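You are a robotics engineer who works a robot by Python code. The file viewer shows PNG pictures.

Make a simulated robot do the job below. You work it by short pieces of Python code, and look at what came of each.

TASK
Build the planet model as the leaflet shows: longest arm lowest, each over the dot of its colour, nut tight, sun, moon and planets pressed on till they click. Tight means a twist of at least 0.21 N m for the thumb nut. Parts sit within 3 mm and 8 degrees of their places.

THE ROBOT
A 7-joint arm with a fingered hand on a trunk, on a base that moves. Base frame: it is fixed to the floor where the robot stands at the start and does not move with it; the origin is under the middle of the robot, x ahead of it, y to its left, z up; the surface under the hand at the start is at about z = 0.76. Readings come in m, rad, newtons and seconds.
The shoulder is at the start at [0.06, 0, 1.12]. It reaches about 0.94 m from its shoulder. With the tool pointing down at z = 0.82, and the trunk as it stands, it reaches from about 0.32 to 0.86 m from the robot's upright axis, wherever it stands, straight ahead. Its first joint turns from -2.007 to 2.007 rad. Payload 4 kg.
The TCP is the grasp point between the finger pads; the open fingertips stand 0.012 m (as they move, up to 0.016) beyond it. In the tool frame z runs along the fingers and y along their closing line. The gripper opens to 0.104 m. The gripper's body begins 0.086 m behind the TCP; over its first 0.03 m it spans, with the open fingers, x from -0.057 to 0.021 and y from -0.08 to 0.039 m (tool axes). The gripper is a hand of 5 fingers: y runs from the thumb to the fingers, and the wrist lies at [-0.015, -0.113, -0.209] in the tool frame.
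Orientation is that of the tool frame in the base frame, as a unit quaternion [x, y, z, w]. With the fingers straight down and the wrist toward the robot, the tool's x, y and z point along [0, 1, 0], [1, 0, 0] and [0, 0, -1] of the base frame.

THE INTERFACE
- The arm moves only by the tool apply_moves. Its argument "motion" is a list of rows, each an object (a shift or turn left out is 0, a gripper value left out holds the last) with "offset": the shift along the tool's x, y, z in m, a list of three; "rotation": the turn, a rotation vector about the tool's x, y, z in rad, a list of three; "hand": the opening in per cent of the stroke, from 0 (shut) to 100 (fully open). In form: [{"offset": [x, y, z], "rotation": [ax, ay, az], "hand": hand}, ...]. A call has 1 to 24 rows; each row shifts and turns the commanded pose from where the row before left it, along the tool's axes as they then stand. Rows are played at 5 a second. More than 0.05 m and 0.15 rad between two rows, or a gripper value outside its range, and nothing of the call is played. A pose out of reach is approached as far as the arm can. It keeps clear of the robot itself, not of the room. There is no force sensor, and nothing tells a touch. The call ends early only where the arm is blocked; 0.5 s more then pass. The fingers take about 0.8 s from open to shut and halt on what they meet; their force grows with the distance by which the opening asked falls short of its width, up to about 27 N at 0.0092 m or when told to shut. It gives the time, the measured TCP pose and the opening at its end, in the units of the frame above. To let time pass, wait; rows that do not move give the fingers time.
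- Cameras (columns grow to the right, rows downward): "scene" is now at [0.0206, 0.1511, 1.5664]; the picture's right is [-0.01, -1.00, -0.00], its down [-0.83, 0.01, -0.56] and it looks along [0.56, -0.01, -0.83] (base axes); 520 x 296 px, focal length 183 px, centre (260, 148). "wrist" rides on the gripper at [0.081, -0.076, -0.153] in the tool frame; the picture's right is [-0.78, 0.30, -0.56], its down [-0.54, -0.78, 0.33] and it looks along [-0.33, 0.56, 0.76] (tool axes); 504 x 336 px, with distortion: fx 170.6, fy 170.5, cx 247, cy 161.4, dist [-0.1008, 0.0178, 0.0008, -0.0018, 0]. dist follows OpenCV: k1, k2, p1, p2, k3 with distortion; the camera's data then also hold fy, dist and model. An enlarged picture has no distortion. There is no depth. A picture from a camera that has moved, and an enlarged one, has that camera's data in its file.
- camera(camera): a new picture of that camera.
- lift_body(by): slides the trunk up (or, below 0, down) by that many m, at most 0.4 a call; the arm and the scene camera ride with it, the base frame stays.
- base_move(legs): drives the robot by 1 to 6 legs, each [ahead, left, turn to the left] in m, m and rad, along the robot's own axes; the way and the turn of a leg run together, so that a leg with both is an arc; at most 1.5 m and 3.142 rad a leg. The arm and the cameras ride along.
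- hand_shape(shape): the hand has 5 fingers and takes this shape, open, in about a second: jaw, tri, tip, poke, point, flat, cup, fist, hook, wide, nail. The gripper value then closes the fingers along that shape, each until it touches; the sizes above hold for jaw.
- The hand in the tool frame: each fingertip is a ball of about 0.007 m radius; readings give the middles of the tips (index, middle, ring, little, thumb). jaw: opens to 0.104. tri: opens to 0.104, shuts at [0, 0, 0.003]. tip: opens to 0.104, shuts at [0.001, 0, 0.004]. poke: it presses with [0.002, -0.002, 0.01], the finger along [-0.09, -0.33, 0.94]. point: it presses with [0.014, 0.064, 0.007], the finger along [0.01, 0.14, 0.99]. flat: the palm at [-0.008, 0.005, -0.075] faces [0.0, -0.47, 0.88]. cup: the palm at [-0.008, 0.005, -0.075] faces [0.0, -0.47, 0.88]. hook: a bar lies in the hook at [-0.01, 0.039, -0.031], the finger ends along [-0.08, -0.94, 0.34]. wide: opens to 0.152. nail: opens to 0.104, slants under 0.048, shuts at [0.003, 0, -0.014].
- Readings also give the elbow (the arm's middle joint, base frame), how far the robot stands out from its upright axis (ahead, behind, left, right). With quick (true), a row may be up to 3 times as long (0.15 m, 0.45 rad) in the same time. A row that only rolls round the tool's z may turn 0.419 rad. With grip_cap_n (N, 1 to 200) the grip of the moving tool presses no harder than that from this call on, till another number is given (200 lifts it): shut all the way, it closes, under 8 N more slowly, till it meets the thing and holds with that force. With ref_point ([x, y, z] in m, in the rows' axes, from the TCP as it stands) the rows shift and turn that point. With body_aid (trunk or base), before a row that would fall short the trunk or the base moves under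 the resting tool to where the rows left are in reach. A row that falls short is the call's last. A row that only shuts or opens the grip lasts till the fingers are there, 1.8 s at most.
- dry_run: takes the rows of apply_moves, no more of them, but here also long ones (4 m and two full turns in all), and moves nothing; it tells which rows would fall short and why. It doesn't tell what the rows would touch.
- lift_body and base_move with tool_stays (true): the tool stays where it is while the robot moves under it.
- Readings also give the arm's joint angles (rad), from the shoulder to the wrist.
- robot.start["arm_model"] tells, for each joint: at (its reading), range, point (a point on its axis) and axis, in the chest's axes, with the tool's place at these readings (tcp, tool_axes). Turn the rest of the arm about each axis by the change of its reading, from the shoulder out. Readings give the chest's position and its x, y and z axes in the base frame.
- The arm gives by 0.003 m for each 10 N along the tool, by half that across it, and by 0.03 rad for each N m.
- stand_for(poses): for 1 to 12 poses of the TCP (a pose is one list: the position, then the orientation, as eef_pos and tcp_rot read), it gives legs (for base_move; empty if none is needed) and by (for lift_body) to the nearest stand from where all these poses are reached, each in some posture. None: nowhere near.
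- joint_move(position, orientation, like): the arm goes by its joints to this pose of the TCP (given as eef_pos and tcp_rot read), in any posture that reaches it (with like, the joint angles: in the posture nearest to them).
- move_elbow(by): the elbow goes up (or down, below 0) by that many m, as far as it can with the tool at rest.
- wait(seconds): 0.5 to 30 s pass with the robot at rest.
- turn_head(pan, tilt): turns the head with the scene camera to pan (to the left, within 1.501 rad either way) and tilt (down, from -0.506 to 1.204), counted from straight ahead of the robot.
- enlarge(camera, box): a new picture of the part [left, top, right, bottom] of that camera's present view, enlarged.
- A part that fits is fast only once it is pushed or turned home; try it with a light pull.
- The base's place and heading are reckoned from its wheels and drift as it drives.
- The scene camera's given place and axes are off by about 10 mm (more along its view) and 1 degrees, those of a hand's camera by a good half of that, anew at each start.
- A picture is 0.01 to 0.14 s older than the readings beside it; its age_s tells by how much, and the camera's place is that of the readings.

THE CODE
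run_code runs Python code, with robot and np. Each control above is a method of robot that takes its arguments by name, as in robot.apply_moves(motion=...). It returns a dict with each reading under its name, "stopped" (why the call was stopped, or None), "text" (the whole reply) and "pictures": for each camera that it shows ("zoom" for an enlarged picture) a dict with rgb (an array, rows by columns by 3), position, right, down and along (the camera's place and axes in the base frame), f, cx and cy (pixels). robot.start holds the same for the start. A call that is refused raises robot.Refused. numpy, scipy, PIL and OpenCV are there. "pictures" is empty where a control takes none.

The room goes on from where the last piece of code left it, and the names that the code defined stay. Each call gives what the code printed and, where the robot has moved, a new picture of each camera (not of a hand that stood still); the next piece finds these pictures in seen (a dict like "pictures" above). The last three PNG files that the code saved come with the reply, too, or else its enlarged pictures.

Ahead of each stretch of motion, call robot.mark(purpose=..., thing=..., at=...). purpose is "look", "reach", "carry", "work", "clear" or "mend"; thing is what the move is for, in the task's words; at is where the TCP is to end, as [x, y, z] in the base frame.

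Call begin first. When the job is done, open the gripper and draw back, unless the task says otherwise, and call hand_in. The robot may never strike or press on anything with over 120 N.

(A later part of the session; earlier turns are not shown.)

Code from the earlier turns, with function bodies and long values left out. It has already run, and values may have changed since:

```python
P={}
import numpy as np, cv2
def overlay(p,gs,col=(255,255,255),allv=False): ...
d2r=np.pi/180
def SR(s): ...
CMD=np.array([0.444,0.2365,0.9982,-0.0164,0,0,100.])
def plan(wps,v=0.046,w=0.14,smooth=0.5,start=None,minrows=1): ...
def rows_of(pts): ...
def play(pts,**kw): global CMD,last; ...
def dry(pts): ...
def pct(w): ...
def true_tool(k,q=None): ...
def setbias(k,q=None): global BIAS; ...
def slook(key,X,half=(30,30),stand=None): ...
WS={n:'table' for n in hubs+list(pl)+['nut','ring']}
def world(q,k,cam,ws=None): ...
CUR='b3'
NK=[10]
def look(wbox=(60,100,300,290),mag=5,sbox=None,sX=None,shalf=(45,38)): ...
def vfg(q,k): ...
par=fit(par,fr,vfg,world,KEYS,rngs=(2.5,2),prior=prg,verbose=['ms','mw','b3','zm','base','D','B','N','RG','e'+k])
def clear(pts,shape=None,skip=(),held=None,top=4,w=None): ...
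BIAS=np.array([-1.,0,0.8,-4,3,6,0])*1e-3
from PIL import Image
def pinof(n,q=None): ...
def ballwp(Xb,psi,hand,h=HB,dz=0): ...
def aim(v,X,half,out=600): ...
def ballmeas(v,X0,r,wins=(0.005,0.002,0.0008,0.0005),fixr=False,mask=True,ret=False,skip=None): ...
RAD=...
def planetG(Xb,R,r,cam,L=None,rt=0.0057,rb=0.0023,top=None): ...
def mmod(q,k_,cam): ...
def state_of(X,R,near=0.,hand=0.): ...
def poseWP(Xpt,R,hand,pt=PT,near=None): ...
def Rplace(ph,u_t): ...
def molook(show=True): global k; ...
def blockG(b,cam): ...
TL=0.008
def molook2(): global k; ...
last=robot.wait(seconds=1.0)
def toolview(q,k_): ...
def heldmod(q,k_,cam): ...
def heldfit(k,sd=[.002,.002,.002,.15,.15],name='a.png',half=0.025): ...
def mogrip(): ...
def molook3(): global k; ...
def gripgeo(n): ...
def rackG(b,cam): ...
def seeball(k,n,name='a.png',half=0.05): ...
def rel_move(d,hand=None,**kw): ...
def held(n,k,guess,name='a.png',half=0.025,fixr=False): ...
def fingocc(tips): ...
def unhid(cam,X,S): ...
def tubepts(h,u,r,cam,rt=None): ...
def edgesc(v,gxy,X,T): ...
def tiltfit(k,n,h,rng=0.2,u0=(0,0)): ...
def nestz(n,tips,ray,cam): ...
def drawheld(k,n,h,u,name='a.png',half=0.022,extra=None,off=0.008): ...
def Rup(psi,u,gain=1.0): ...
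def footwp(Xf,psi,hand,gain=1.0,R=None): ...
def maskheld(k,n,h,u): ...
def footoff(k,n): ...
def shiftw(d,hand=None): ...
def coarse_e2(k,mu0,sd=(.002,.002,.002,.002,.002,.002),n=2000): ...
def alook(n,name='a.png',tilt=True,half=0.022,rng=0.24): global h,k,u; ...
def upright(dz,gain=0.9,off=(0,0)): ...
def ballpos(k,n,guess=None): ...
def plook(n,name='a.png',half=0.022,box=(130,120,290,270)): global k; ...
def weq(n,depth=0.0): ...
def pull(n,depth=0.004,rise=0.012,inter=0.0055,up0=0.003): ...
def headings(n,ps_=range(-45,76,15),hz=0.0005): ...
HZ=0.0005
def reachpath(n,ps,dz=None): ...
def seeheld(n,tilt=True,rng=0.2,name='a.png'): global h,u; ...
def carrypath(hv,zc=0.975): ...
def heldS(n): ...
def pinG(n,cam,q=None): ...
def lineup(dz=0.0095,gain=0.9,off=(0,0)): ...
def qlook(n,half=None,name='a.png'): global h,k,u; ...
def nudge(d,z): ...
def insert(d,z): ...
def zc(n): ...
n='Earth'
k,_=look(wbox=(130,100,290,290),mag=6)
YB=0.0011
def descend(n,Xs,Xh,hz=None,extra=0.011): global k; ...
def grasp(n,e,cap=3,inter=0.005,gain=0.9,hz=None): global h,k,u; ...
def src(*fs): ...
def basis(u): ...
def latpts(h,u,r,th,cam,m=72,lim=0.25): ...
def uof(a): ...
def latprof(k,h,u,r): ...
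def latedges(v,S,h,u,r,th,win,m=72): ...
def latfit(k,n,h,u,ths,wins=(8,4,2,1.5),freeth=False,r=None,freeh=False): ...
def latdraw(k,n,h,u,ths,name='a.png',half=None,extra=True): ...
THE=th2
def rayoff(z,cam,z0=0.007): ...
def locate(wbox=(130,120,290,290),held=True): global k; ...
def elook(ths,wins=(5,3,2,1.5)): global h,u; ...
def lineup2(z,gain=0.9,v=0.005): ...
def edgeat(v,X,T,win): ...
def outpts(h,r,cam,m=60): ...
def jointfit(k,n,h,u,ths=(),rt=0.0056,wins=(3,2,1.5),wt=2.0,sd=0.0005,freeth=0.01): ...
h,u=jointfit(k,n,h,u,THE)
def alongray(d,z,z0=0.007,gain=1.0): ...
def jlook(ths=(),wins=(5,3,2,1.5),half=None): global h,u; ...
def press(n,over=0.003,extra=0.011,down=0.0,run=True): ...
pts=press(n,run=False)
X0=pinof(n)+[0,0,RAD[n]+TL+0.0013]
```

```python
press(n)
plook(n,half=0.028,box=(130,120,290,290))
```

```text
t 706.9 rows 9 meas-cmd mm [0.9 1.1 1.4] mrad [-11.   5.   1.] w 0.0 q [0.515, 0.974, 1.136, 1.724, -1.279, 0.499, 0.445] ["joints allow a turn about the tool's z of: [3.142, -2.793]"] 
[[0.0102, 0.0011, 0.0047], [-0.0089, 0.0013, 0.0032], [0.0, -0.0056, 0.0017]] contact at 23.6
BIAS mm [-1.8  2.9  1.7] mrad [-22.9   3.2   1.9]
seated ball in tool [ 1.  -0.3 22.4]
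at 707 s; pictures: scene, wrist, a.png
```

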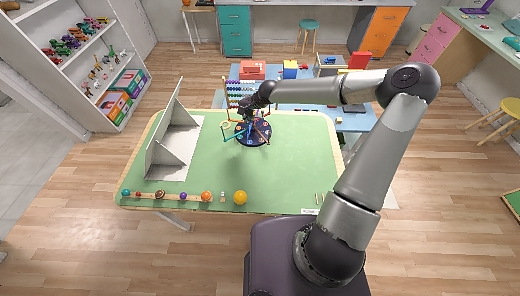

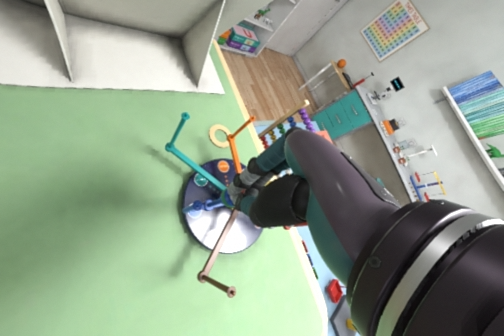

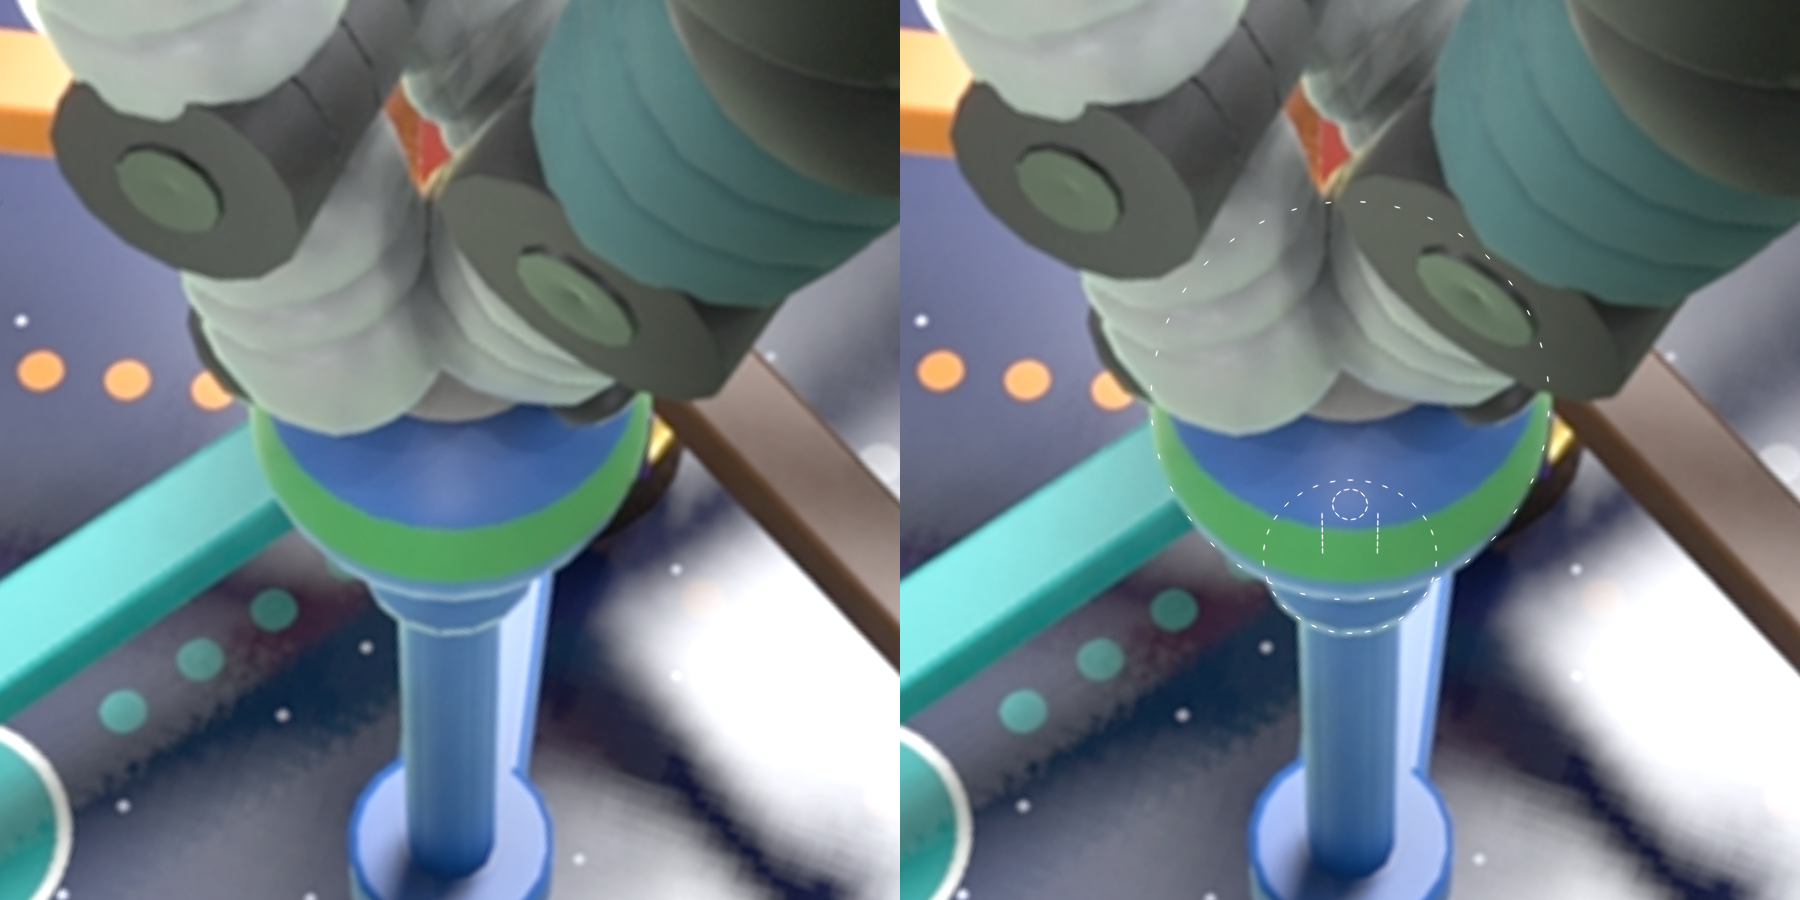

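```python
BZ=-0.0005;BIAS[1]-=0.0006
robot.mark(purpose='work',thing='Earth',at=[float(x) for x in par[n][:3]+[0,0,0.012]])
pull(n,up0=0.005,rise=0.013)
plook(n,half=0.028,box=(130,120,290,290));ballpos(k,n)
```

```text
t 708.9 rows 5 meas-cmd mm [ 0.5 -0.1 -0.3] mrad [-11.  -0.   4.] w 0.0185 q [0.48, 0.991, 1.079, 1.723, -1.312, 0.469, 0.476] ["joints allow a turn about the tool's z of: [3.142, -2.793]"] 
[[0.0088, 0.0161, 0.0038], [-0.0095, 0.0169, 0.0048], [0.0003, -0.0177, 0.0027]]
t 710.1 rows 3 meas-cmd mm [ 1.  -0.1 -1.5] mrad [-11.  -0.   4.] w 0.0184 q [0.494, 0.977, 1.105, 1.723, -1.279, 0.49, 0.45] ["joints allow a turn about the tool's z of: [3.142, -2.793]"] 
[[0.0092, 0.0153, 0.0039], [-0.0095, 0.0169, 0.0048], [-0.0001, -0.0171, 0.0033]]
BIAS mm [-2.4  2.5 -1.5] mrad [-22.4  -1.9   4.7]
seated ball in tool [-0.2  1.3 11.5]
ball on axis: high by -0.22 mm, beside 0.16 mm | by size [ 0.47 -0.22 -1.01] 60
at 710 s; pictures: scene, wrist, a.png
```

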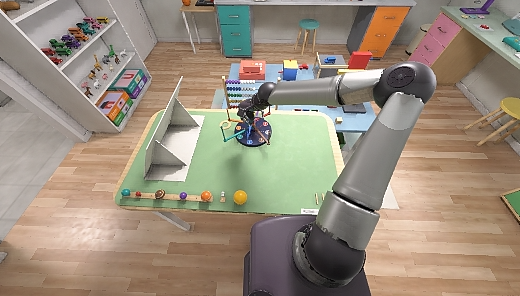

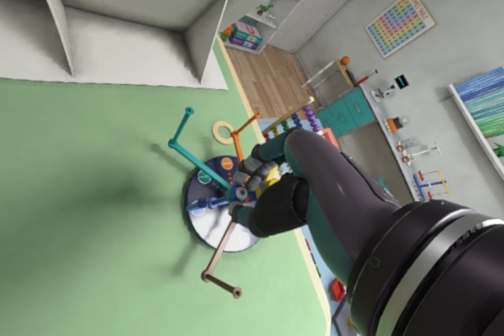

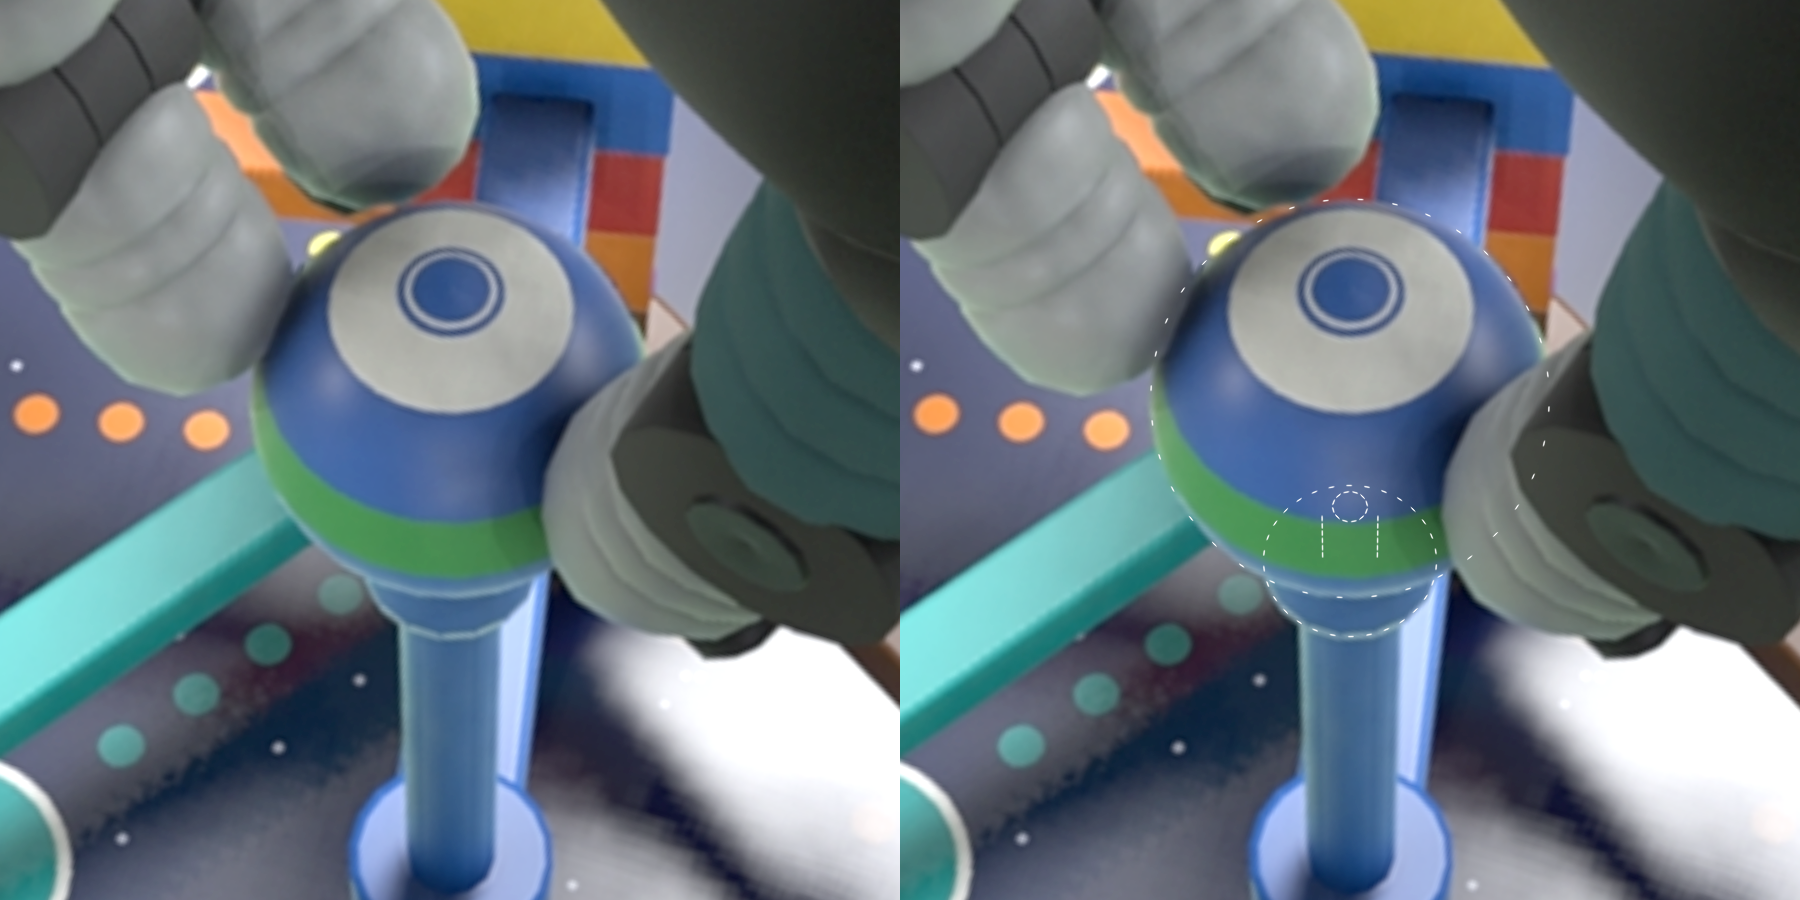

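```python
n='Mars';headings(n,ps_=range(-60,61,15));print(par[n],pinof(n))
ps=-10*d2r
pts=reachpath(n,ps);clear(pts,skip=('Earth',));clear(pts[3:]);dry(pts);print(np.round(pts[[0,1,2,3,-1]],3))
```

```text
Mars pick  [(-60, 5), (-45, 13), (-30, 18), (-15, 20), (0, 18), (15, 15), (30, 8), (45, 1), (60, -2)]
Mars place [(-60, 35), (-45, 30), (-30, 28), (-15, 31), (0, 36), (15, 43), (30, 52), (45, 59), (60, 57)]
[0.3274 0.5344 0.7916 0.0095] [ 0.7343 -0.0499  0.9169]
clear (17 rows): index-Mars 16mm@17.0; thumb-Mars 17mm@17.0; index-blue 18mm@0.0; thumb-blue 18mm@0.0
clear (14 rows): index-Mars 16mm@14.0; thumb-Mars 17mm@14.0; index-leaflet 22mm@14.0; index-Uranus 29mm@14.0
dry: every row is in reach
fingertips at the last pose, as now bent (base frame): [[0.346, 0.542, 0.814], [0.345, 0.524, 0.814], [0.319, 0.512, 0.878], [0.316, 0.502, 0.884], [0.313, 0.539, 0.816]]
[[ 0.594  0.056  0.95   0.713 -0.003 -0.002 16.834]
 [ 0.59   0.059  0.969  0.699 -0.003 -0.002 25.438]
 [ 0.567  0.076  0.984  0.615 -0.003 -0.002 31.857]
 [ 0.531  0.101  0.985  0.486 -0.002 -0.001 32.384]
 [ 0.325  0.533  0.818 -0.17   0.     0.    32.387]]
at 710 s; pictures: scene, wrist
```

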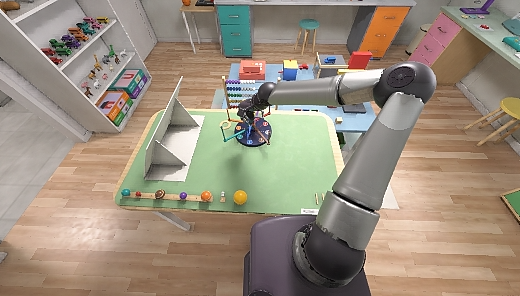

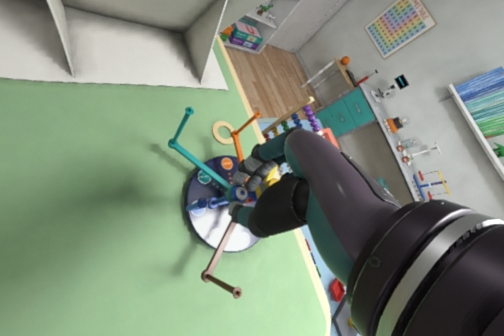

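```python
robot.mark(purpose='reach',thing='Mars',at=[float(x) for x in par[n][:3]])
play(pts)
k,_=look(wbox=(130,100,290,290),mag=6);Xs,Xh=seeball(k,n,half=0.07)
```

```text
t 714.3 rows 17 meas-cmd mm [5.1 2.4 2.3] mrad [-7. -1.  2.] w 0.0337 q [-1.316, 1.635, 0.737, 0.168, -1.4, 1.436, 1.71] ["joints allow a turn about the tool's z of: [0.0, -2.443]"] 
Mars 99 by size [0.3287 0.5303 0.7902] by height [0.3283 0.531  0.7916] in tool [-4.5  2.3 30.7] [-3.9  1.8 29.4]
at 714 s; pictures: scene, wrist, a.png
```

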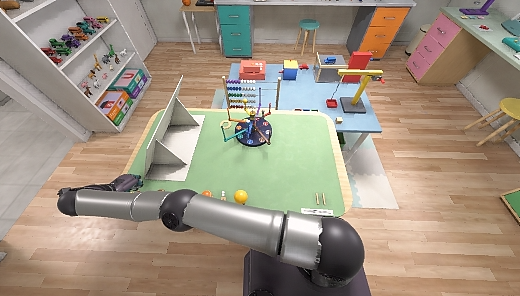

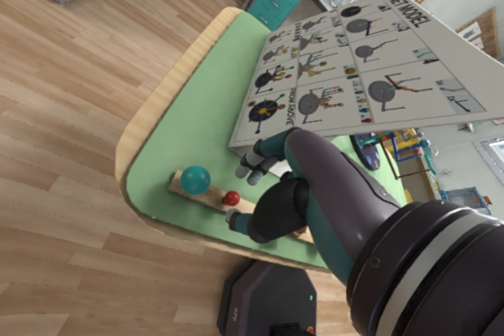

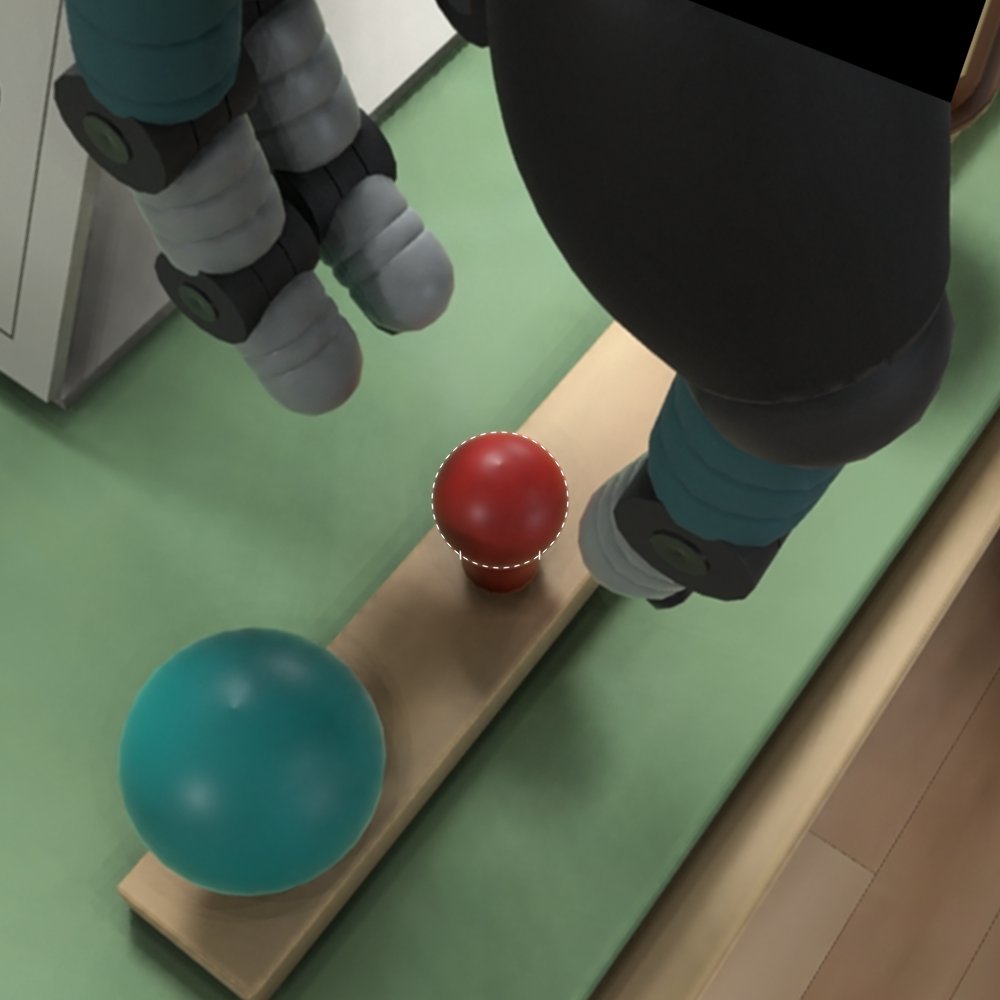

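```python
print(last['chest position'] if 'chest position' in last else list(last.keys()),last['elbow'],HZ,YB)
w,yb=weq(n);Xm=(Xs+Xh)/2
def wristof(s): return s[:3]+SR(s)@[-0.015,-0.113,-0.209]
sh=np.array([0.072,-0.136,1.12])
print('now',np.linalg.norm(wristof(CMD)-sh))
for p in (-10,0,8,15):
    g=ballwp(Xm,p*d2r,pct(w+0.011),h=[0.0003,yb,HZ]);a=g.copy();a[2]+=0.014;a[6]=CMD[6];pts=plan([a,g],v=0.014,w=0.08,smooth=0.35);print(p,np.linalg.norm(wristof(g)-sh));clear(pts,skip=(n,));r=robot.dry_run(motion=rows_of(pts));print(r['text'].split('\n')[0][:200])
```

```text
[0.0162, -0.1352, 1.1202] [0.1661, 0.1977, 1.1011] 0.0005 0.0011
now 0.6941230162393188
-10 0.6947741672372223
clear (3 rows): index-leaflet 18mm@2.0; index-Uranus 29mm@0.3; curl-Saturn 30mm@3.0; curl-leaflet 32mm@1.7
every row is in reach
0 0.6756917933840432
clear (4 rows): index-leaflet 17mm@4.0; index-Uranus 26mm@3.0; curl-leaflet 27mm@3.0; palm-leaflet 30mm@3.3
every row is in reach
8 0.6613157965105615
clear (6 rows): index-leaflet 18mm@6.0; curl-leaflet 22mm@5.0; index-Uranus 22mm@6.0; palm-leaflet 24mm@5.3
every row is in reach
15 0.6496788916755604
clear (8 rows): curl-leaflet 17mm@7.0; index-Uranus 19mm@8.0; palm-leaflet 20mm@8.0; index-leaflet 20mm@8.0
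every row is in reach
at 714 s; pictures: scene, wrist
```

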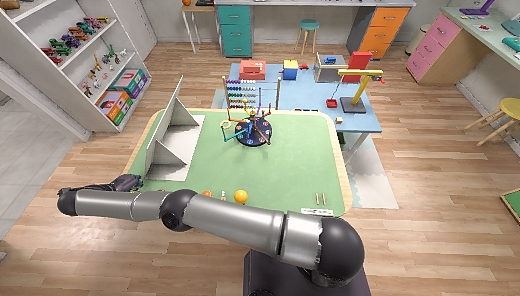

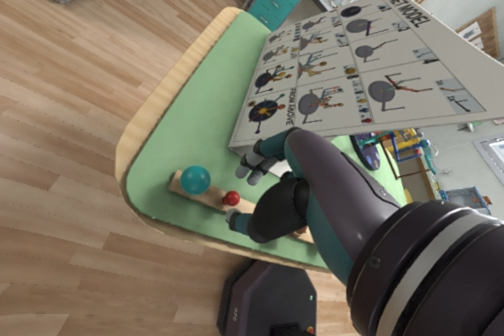

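```python
def descend(n,Xs,Xh,hz=None,extra=0.011,psi=None,wbox=(170,130,300,260),tilt=(0,0)):
    global k
    hz=HZ if hz is None else hz;w,yb=weq(n);yb+=YB;Xm=(Xs+Xh)/2;par[n][:2]=Xm[:2];setbias(k);BIAS[:2]=0.2*BIAS[:2]+0.8*np.array([0.001,0.0008]);BIAS[2]=0.3*BIAS[2]-0.0003;BIAS[3:]=0
    g=ballwp(Xm,CMD[3] if psi is None else psi,pct(w+extra),h=[0.0003,yb,hz]);a=g.copy();a[2]+=0.012;a[6]=CMD[6]
    play(plan([a,g],v=0.014,w=0.08,smooth=0.35));k,_=look(wbox=wbox,mag=6);Xs,Xh=seeball(k,n,half=RAD[n]+0.025)
    X,R=true_tool(k);e=R.T@(0.65*Xs+0.35*Xh-X)-[0.0003,yb,hz];print('off by',np.round(e*1e3,1),np.array(last['fingertips'])[[0,1,4]].tolist());return e
e=descend(n,Xs,Xh,psi=0.)
```

```text
BIAS mm [2.1 1.9 2.9] mrad [-6.1 -1.8  4.2]
t 716.3 rows 4 meas-cmd mm [5.5 1.7 2. ] mrad [-8.  0.  3.] w 0.029 q [-1.192, 1.555, 0.749, 0.508, -1.487, 1.279, 1.775] ["joints allow a turn about the tool's z of: [0.175, -2.269]"] 
Mars 81 by size [0.3288 0.5314 0.7894] by height [0.3278 0.5325 0.7916] in tool [0.8 2.  2.1] [ 1.9  1.  -0.1]
off by [ 0.9 -0.5  0.9] [[0.0088, 0.0207, 0.0045], [-0.0084, 0.0222, 0.0042], [-0.0001, -0.0215, 0.0029]]
at 716 s; pictures: scene, wrist, a.png
```

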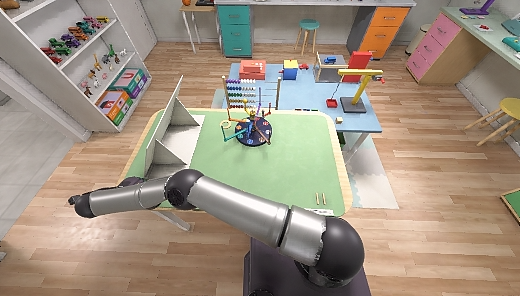

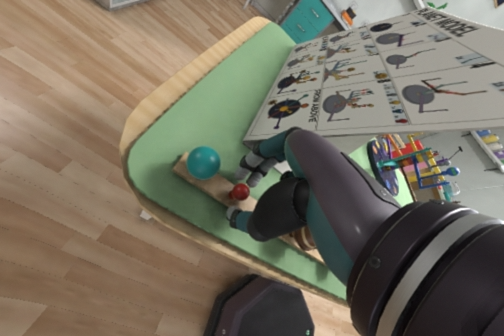

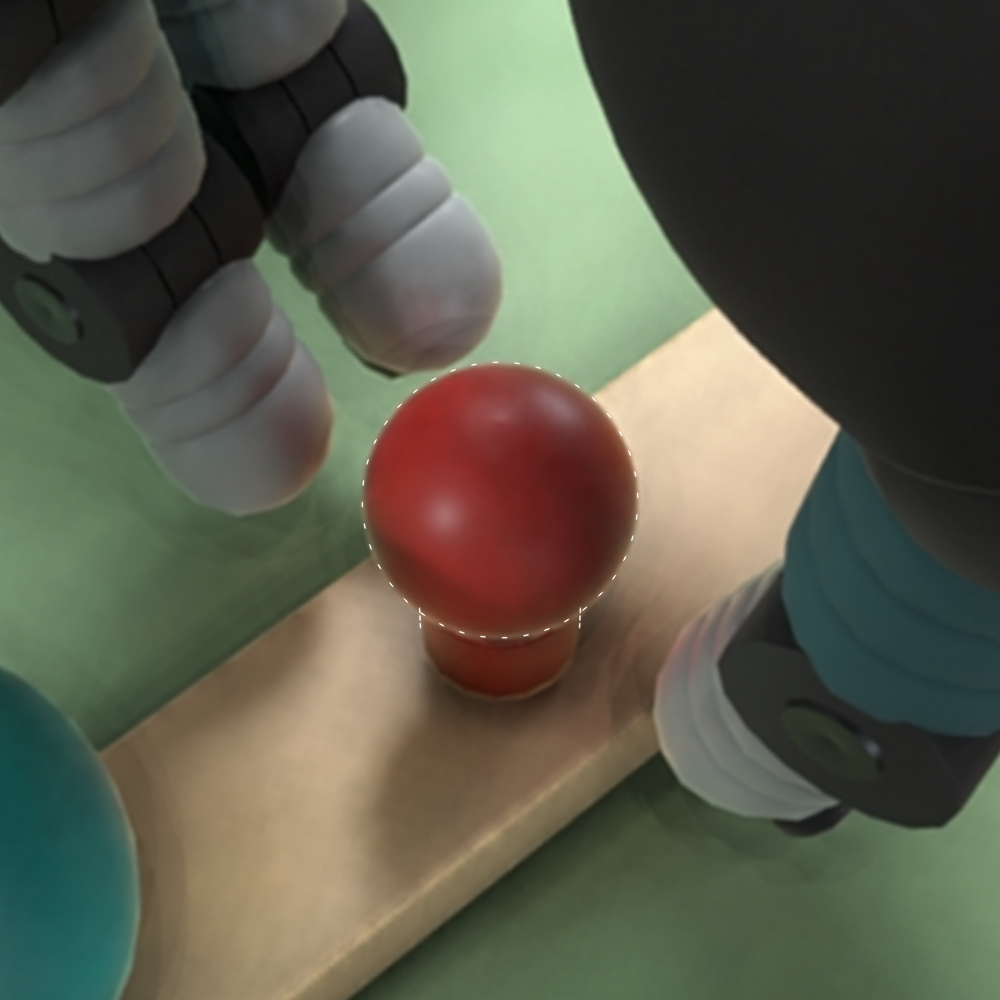

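```python
grasp(n,e*[1,1,0.5])
```

```text
t 719.0 rows 4 meas-cmd mm [4.6 1.  1.3] mrad [-8.  0.  3.] w 0.0135 q [-1.194, 1.559, 0.747, 0.504, -1.487, 1.279, 1.775] ["joints allow a turn about the tool's z of: [0.175, -2.269]"] 
[[0.0092, 0.0116, 0.0039], [-0.0093, 0.0119, 0.0033], [-0.0002, -0.0118, 0.0022]]
ball [-0.35  3.74 -4.86] 94 tip gaps [-1.3 -1.9  0.6]
lean deg (tool x,y) [ 6.8 -6.1] score 68.3 n 22
at 719 s; pictures: scene, wrist, a.png
```

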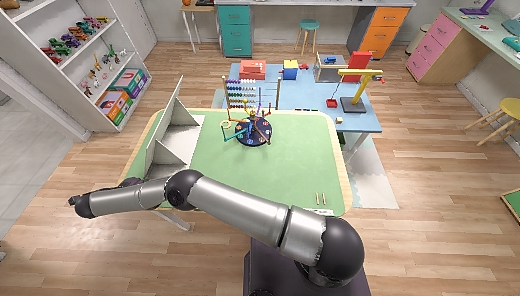

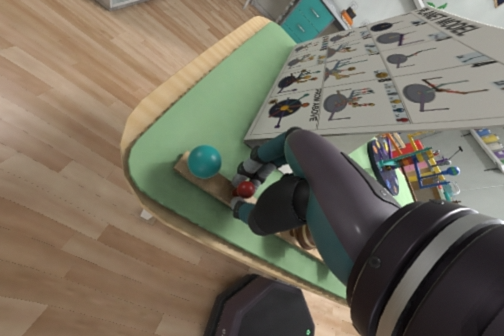

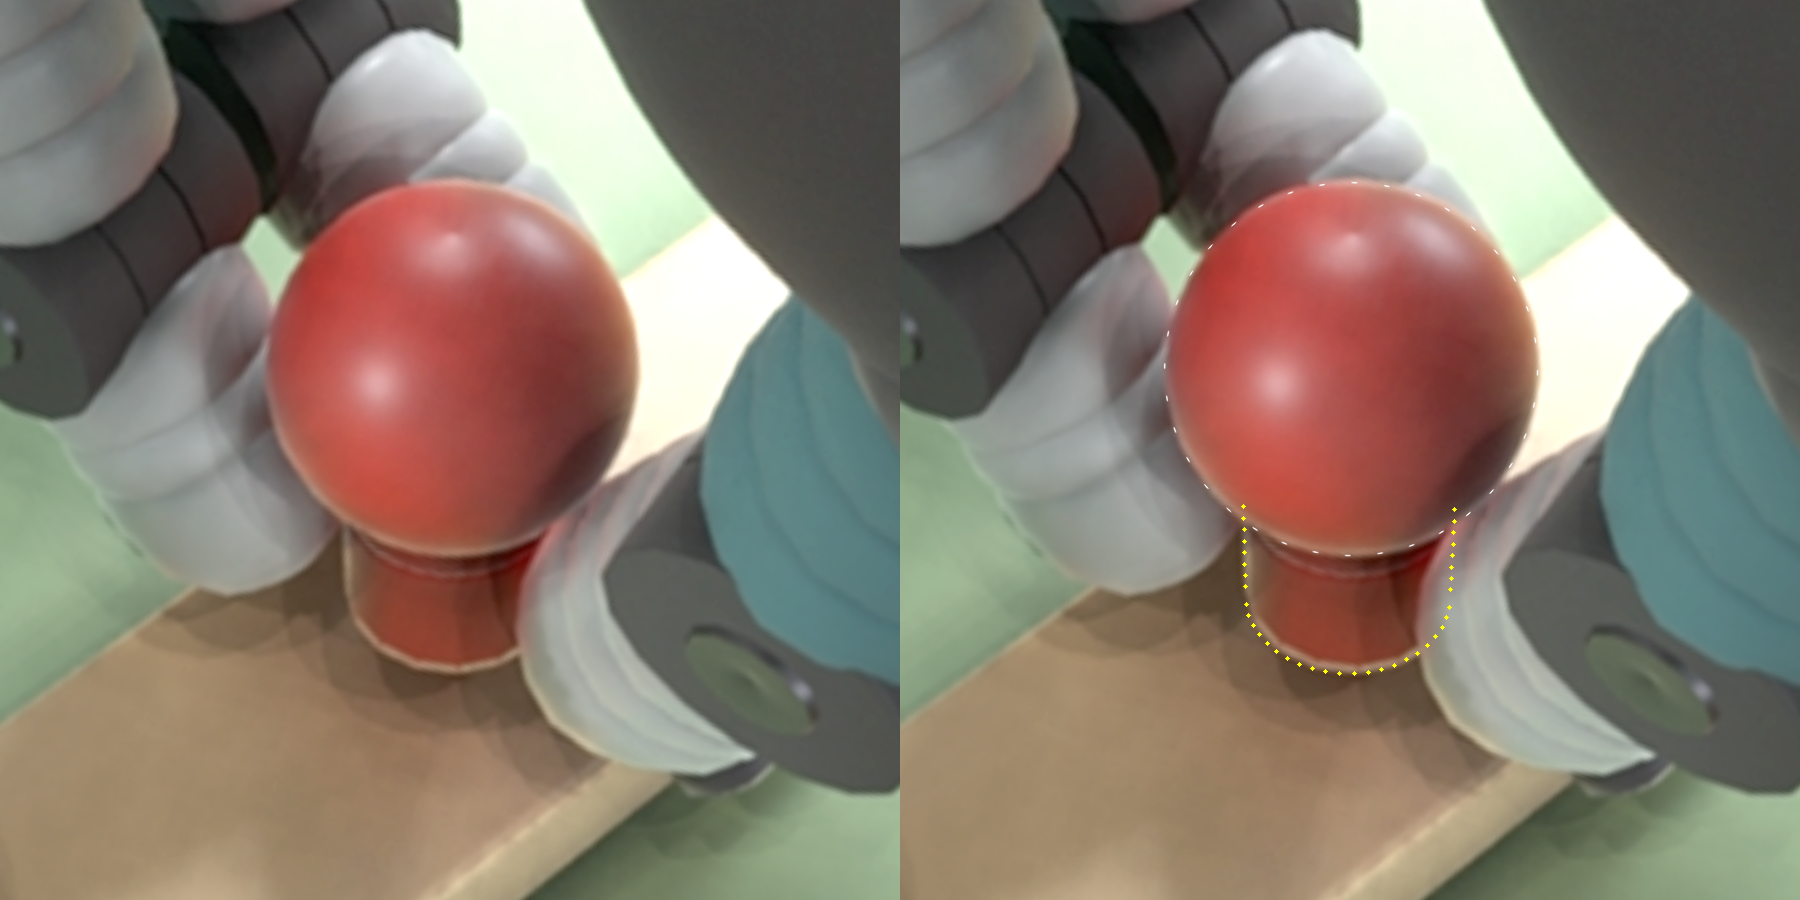

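```python
WS[n]='hand';ps=15*d2r;BIAS[:]=[-0.001,0,0,-0.016,0,0.002,0]
hv=footwp(pinof(n)+[-0.003,0.0015,0.017],ps,CMD[6],gain=0.7);pts=carrypath(hv);clear(pts,held=heldS(n),top=6);dry(pts);print(np.round(hv,3))
```

```text
clear (23 rows): HELD-red 8mm@23.0; index-red 14mm@23.0; HELD-Earth 14mm@18.3; thumb-red 16mm@23.0; index-Earth 16mm@18.3; thumb-Earth 19mm@18.3
dry: every row is in reach
fingertips at the last pose, as now bent (base frame): [[0.739, -0.04, 0.941], [0.743, -0.057, 0.944], [0.725, -0.073, 1.006], [0.726, -0.085, 1.013], [0.718, -0.055, 0.942]]
[ 0.73  -0.05   0.946  0.278 -0.061 -0.096 12.194]
at 719 s; pictures: scene, wrist
```

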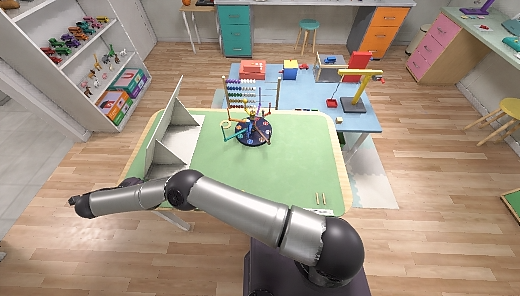

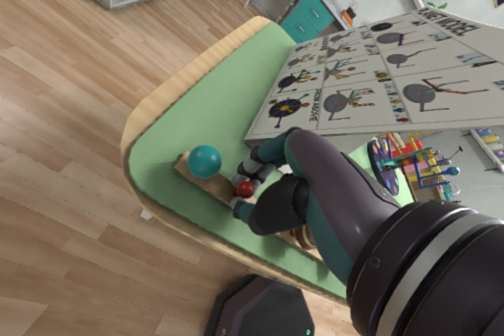

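```python
pts=carrypath(hv,zc=0.992);clear(pts,held=heldS(n),top=6)
robot.mark(purpose='carry',thing='Mars',at=[float(x) for x in pinof(n)+[0,0,RAD[n]+TL]])
play(pts)
BL=[]
d=jlook();BL.append(BIAS.copy())
```

```text
clear (23 rows): HELD-red 8mm@23.0; index-red 14mm@23.0; thumb-red 16mm@23.0; index-Uranus 23mm@1.7; index-leaflet 25mm@0.0; curl-Saturn 29mm@0.0
t 724.6 rows 23 meas-cmd mm [ 1.2 -1.4 -2.6] mrad [-12.   1.   3.] w 0.012 q [0.367, 0.972, 0.782, 1.417, -1.351, 0.442, 0.74] ["joints allow a turn about the tool's z of: [2.269, -1.745]"] 
BIAS mm [-3.3 -1.  -2.5] mrad [-22.   -2.1  -1.5]
ball by size [-2.4   4.17 -1.81] 105 shift across the view 1.18
lean deg (tool x,y) [ 26.7 -15.2] score 122.7 n 38
w264 h [-2.36  4.13 -1.77] lean [ 27.5 -15.1] r 9.50 rt 5.61 [] [45, 32]
foot - pin mm [-8.44  3.71 13.35] lean deg [-16.3  18.6]
off the ray [-4.1   1.24]
at 725 s; pictures: scene, wrist, a.png
```

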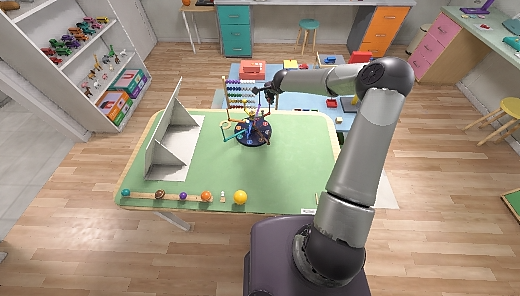

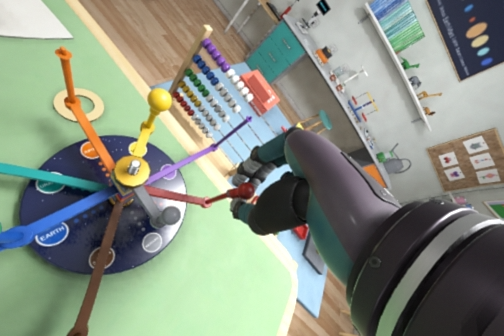

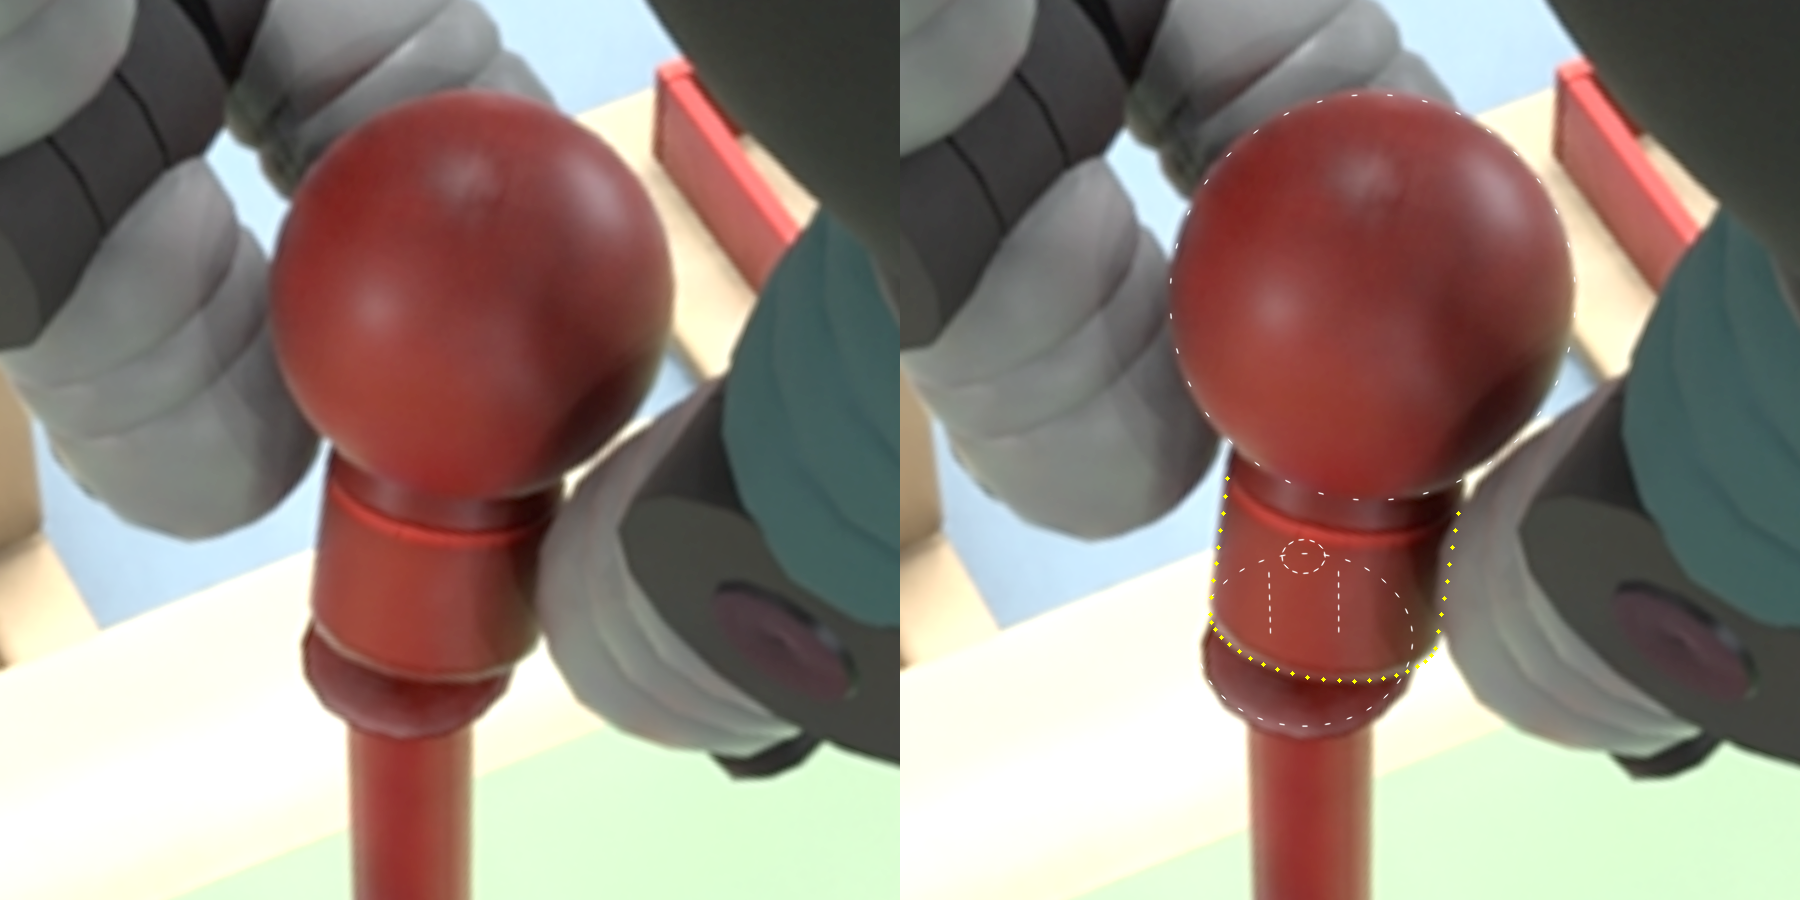

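```python
print(last['fingertips'])
v=toolview(par,k);a=h-v['position'];a/=np.linalg.norm(a);t=np.array(P[k]['tips'])[[0,1,4]]
for s in (-4,-3,-2,-1,0,1):
    x=h+a*s*1e-3;r_=t-x;ax=r_@u;print(s,np.round(x*1e3,1),'ball gaps',np.round((np.linalg.norm(r_,axis=1)-RAD[n]-0.007)*1e3,1),'tube gaps',np.round((np.linalg.norm(r_-np.outer(ax,u),axis=1)-0.0126)*1e3,1),np.round(ax*1e3,1))
locate(wbox=(0,90,290,290));print(np.round(par['e'+k]*1e3,1))
for wn in ((0.002,0.001,0.0006,0.0005),(0.001,0.0005,0.0003,0.0003)):
    vt=toolview(par,k);a,dd,ni=ballmeas(vt,h,RAD[n],wins=wn,mask=False);print(np.round((vt['position']+a*dd)*1e3,2),ni)
h,u=jointfit(k,n,h,u);d=footoff(k,n)
vv=vfg(par,k);I=overlay(vv,world(par,k) if False else [],allv=True) if False else None
latdraw(k,n,h,u,())
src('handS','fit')
```

```text
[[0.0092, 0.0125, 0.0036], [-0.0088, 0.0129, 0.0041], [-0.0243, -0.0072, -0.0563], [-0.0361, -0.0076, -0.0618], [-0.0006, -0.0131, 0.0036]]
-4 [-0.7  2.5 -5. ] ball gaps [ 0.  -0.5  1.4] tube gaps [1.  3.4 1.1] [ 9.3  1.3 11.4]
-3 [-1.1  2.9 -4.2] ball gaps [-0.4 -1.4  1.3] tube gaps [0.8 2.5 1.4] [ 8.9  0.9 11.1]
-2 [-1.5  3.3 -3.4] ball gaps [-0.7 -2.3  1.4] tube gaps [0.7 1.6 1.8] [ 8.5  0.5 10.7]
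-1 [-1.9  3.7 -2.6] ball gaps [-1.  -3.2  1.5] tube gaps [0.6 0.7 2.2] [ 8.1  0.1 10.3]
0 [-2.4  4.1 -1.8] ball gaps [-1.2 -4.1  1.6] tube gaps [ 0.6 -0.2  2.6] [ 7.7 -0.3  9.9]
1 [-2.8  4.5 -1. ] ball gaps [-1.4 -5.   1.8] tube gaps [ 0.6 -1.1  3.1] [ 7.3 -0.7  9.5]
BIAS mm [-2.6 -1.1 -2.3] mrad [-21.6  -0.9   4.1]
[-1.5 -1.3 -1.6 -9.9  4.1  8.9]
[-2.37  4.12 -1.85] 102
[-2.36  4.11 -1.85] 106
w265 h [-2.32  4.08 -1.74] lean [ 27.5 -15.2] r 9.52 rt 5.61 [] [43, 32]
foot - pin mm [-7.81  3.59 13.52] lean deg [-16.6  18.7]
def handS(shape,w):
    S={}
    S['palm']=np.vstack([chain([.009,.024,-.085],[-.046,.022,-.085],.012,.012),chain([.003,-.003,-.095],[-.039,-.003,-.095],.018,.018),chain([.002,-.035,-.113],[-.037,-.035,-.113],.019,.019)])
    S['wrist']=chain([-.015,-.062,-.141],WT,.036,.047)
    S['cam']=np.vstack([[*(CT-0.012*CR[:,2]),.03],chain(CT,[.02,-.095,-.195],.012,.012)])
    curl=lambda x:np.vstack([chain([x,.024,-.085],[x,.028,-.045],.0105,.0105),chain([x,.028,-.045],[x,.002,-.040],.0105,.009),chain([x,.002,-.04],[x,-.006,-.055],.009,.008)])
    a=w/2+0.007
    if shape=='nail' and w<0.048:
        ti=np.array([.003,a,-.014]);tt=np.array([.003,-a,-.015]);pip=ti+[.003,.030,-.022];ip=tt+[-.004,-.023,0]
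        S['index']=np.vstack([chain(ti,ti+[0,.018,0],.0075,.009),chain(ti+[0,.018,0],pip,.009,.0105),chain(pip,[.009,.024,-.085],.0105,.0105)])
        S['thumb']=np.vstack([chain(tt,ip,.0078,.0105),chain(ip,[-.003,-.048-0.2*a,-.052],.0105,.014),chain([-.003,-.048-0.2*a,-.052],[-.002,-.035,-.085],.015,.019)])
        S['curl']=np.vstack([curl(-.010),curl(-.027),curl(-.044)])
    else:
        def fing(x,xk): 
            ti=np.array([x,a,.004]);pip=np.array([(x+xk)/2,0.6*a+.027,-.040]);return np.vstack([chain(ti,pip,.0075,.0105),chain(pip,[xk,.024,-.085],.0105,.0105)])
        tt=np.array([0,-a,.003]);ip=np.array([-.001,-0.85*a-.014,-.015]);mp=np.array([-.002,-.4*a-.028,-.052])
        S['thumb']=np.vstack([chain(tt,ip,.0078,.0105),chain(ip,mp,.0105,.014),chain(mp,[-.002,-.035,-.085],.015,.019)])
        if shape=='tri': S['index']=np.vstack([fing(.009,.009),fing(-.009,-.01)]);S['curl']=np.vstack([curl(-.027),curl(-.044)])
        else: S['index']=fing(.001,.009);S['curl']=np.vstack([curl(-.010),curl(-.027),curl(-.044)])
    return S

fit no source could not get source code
at 725 s; pictures: a.png
```

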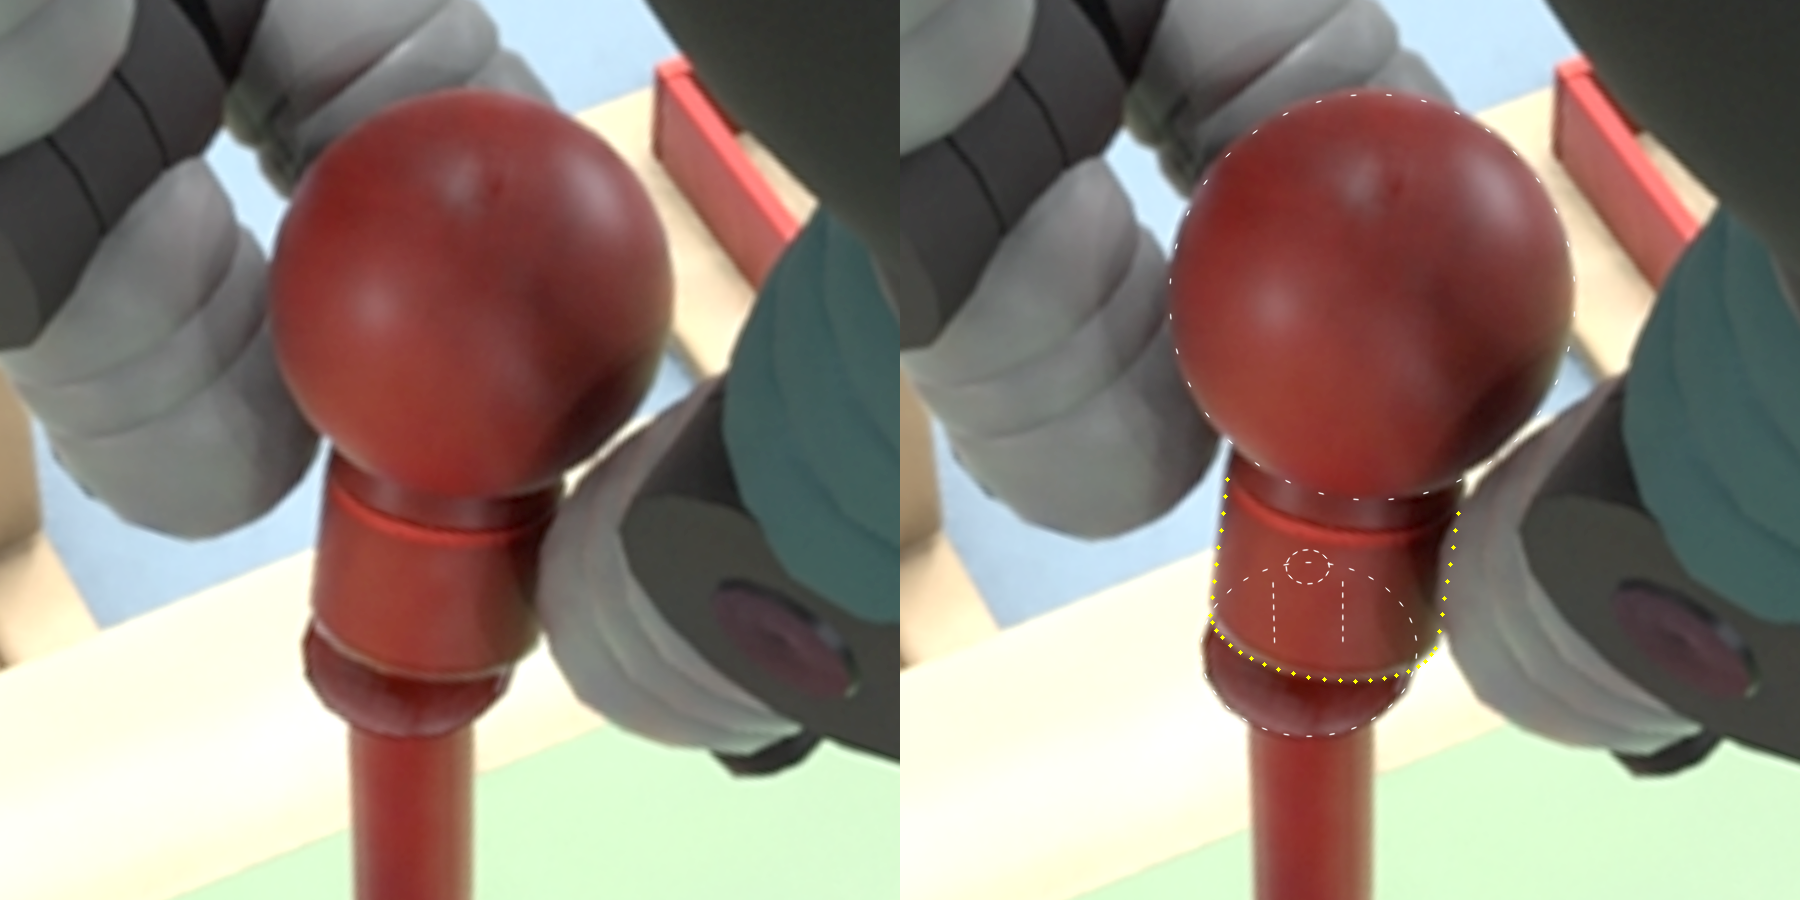

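```python
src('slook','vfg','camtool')
def sview(X,half=0.03,name='b.png'):
    NK[0]+=1;ks='s%d'%NK[0];slook(ks,X,(22,22),CUR);v=vfg(par,ks);c=aim(v,X,half,800);c['rgb']=np.clip((c['rgb']/255)**0.8*255*1.1,0,255).astype(np.uint8);return ks,c
ks,c=sview(pinof(n)+[0,0,0.015],half=0.05)
Image.fromarray(c['rgb']).save('b.png');print(P[ks]['position'],P[ks]['f'])
```

```text
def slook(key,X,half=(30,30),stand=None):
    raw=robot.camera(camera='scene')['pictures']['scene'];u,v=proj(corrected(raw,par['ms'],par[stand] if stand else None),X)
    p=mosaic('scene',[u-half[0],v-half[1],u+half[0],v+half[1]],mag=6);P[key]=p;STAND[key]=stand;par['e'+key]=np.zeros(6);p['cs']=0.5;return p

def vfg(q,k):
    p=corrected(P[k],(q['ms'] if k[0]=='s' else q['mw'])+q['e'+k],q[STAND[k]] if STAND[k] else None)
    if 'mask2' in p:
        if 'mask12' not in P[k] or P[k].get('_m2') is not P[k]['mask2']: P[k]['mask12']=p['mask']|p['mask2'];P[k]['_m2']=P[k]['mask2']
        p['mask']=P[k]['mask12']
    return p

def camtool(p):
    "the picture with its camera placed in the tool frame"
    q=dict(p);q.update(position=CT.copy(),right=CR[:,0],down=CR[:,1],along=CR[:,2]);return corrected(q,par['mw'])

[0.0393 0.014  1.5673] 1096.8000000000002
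at 725 s; pictures: b.png
```

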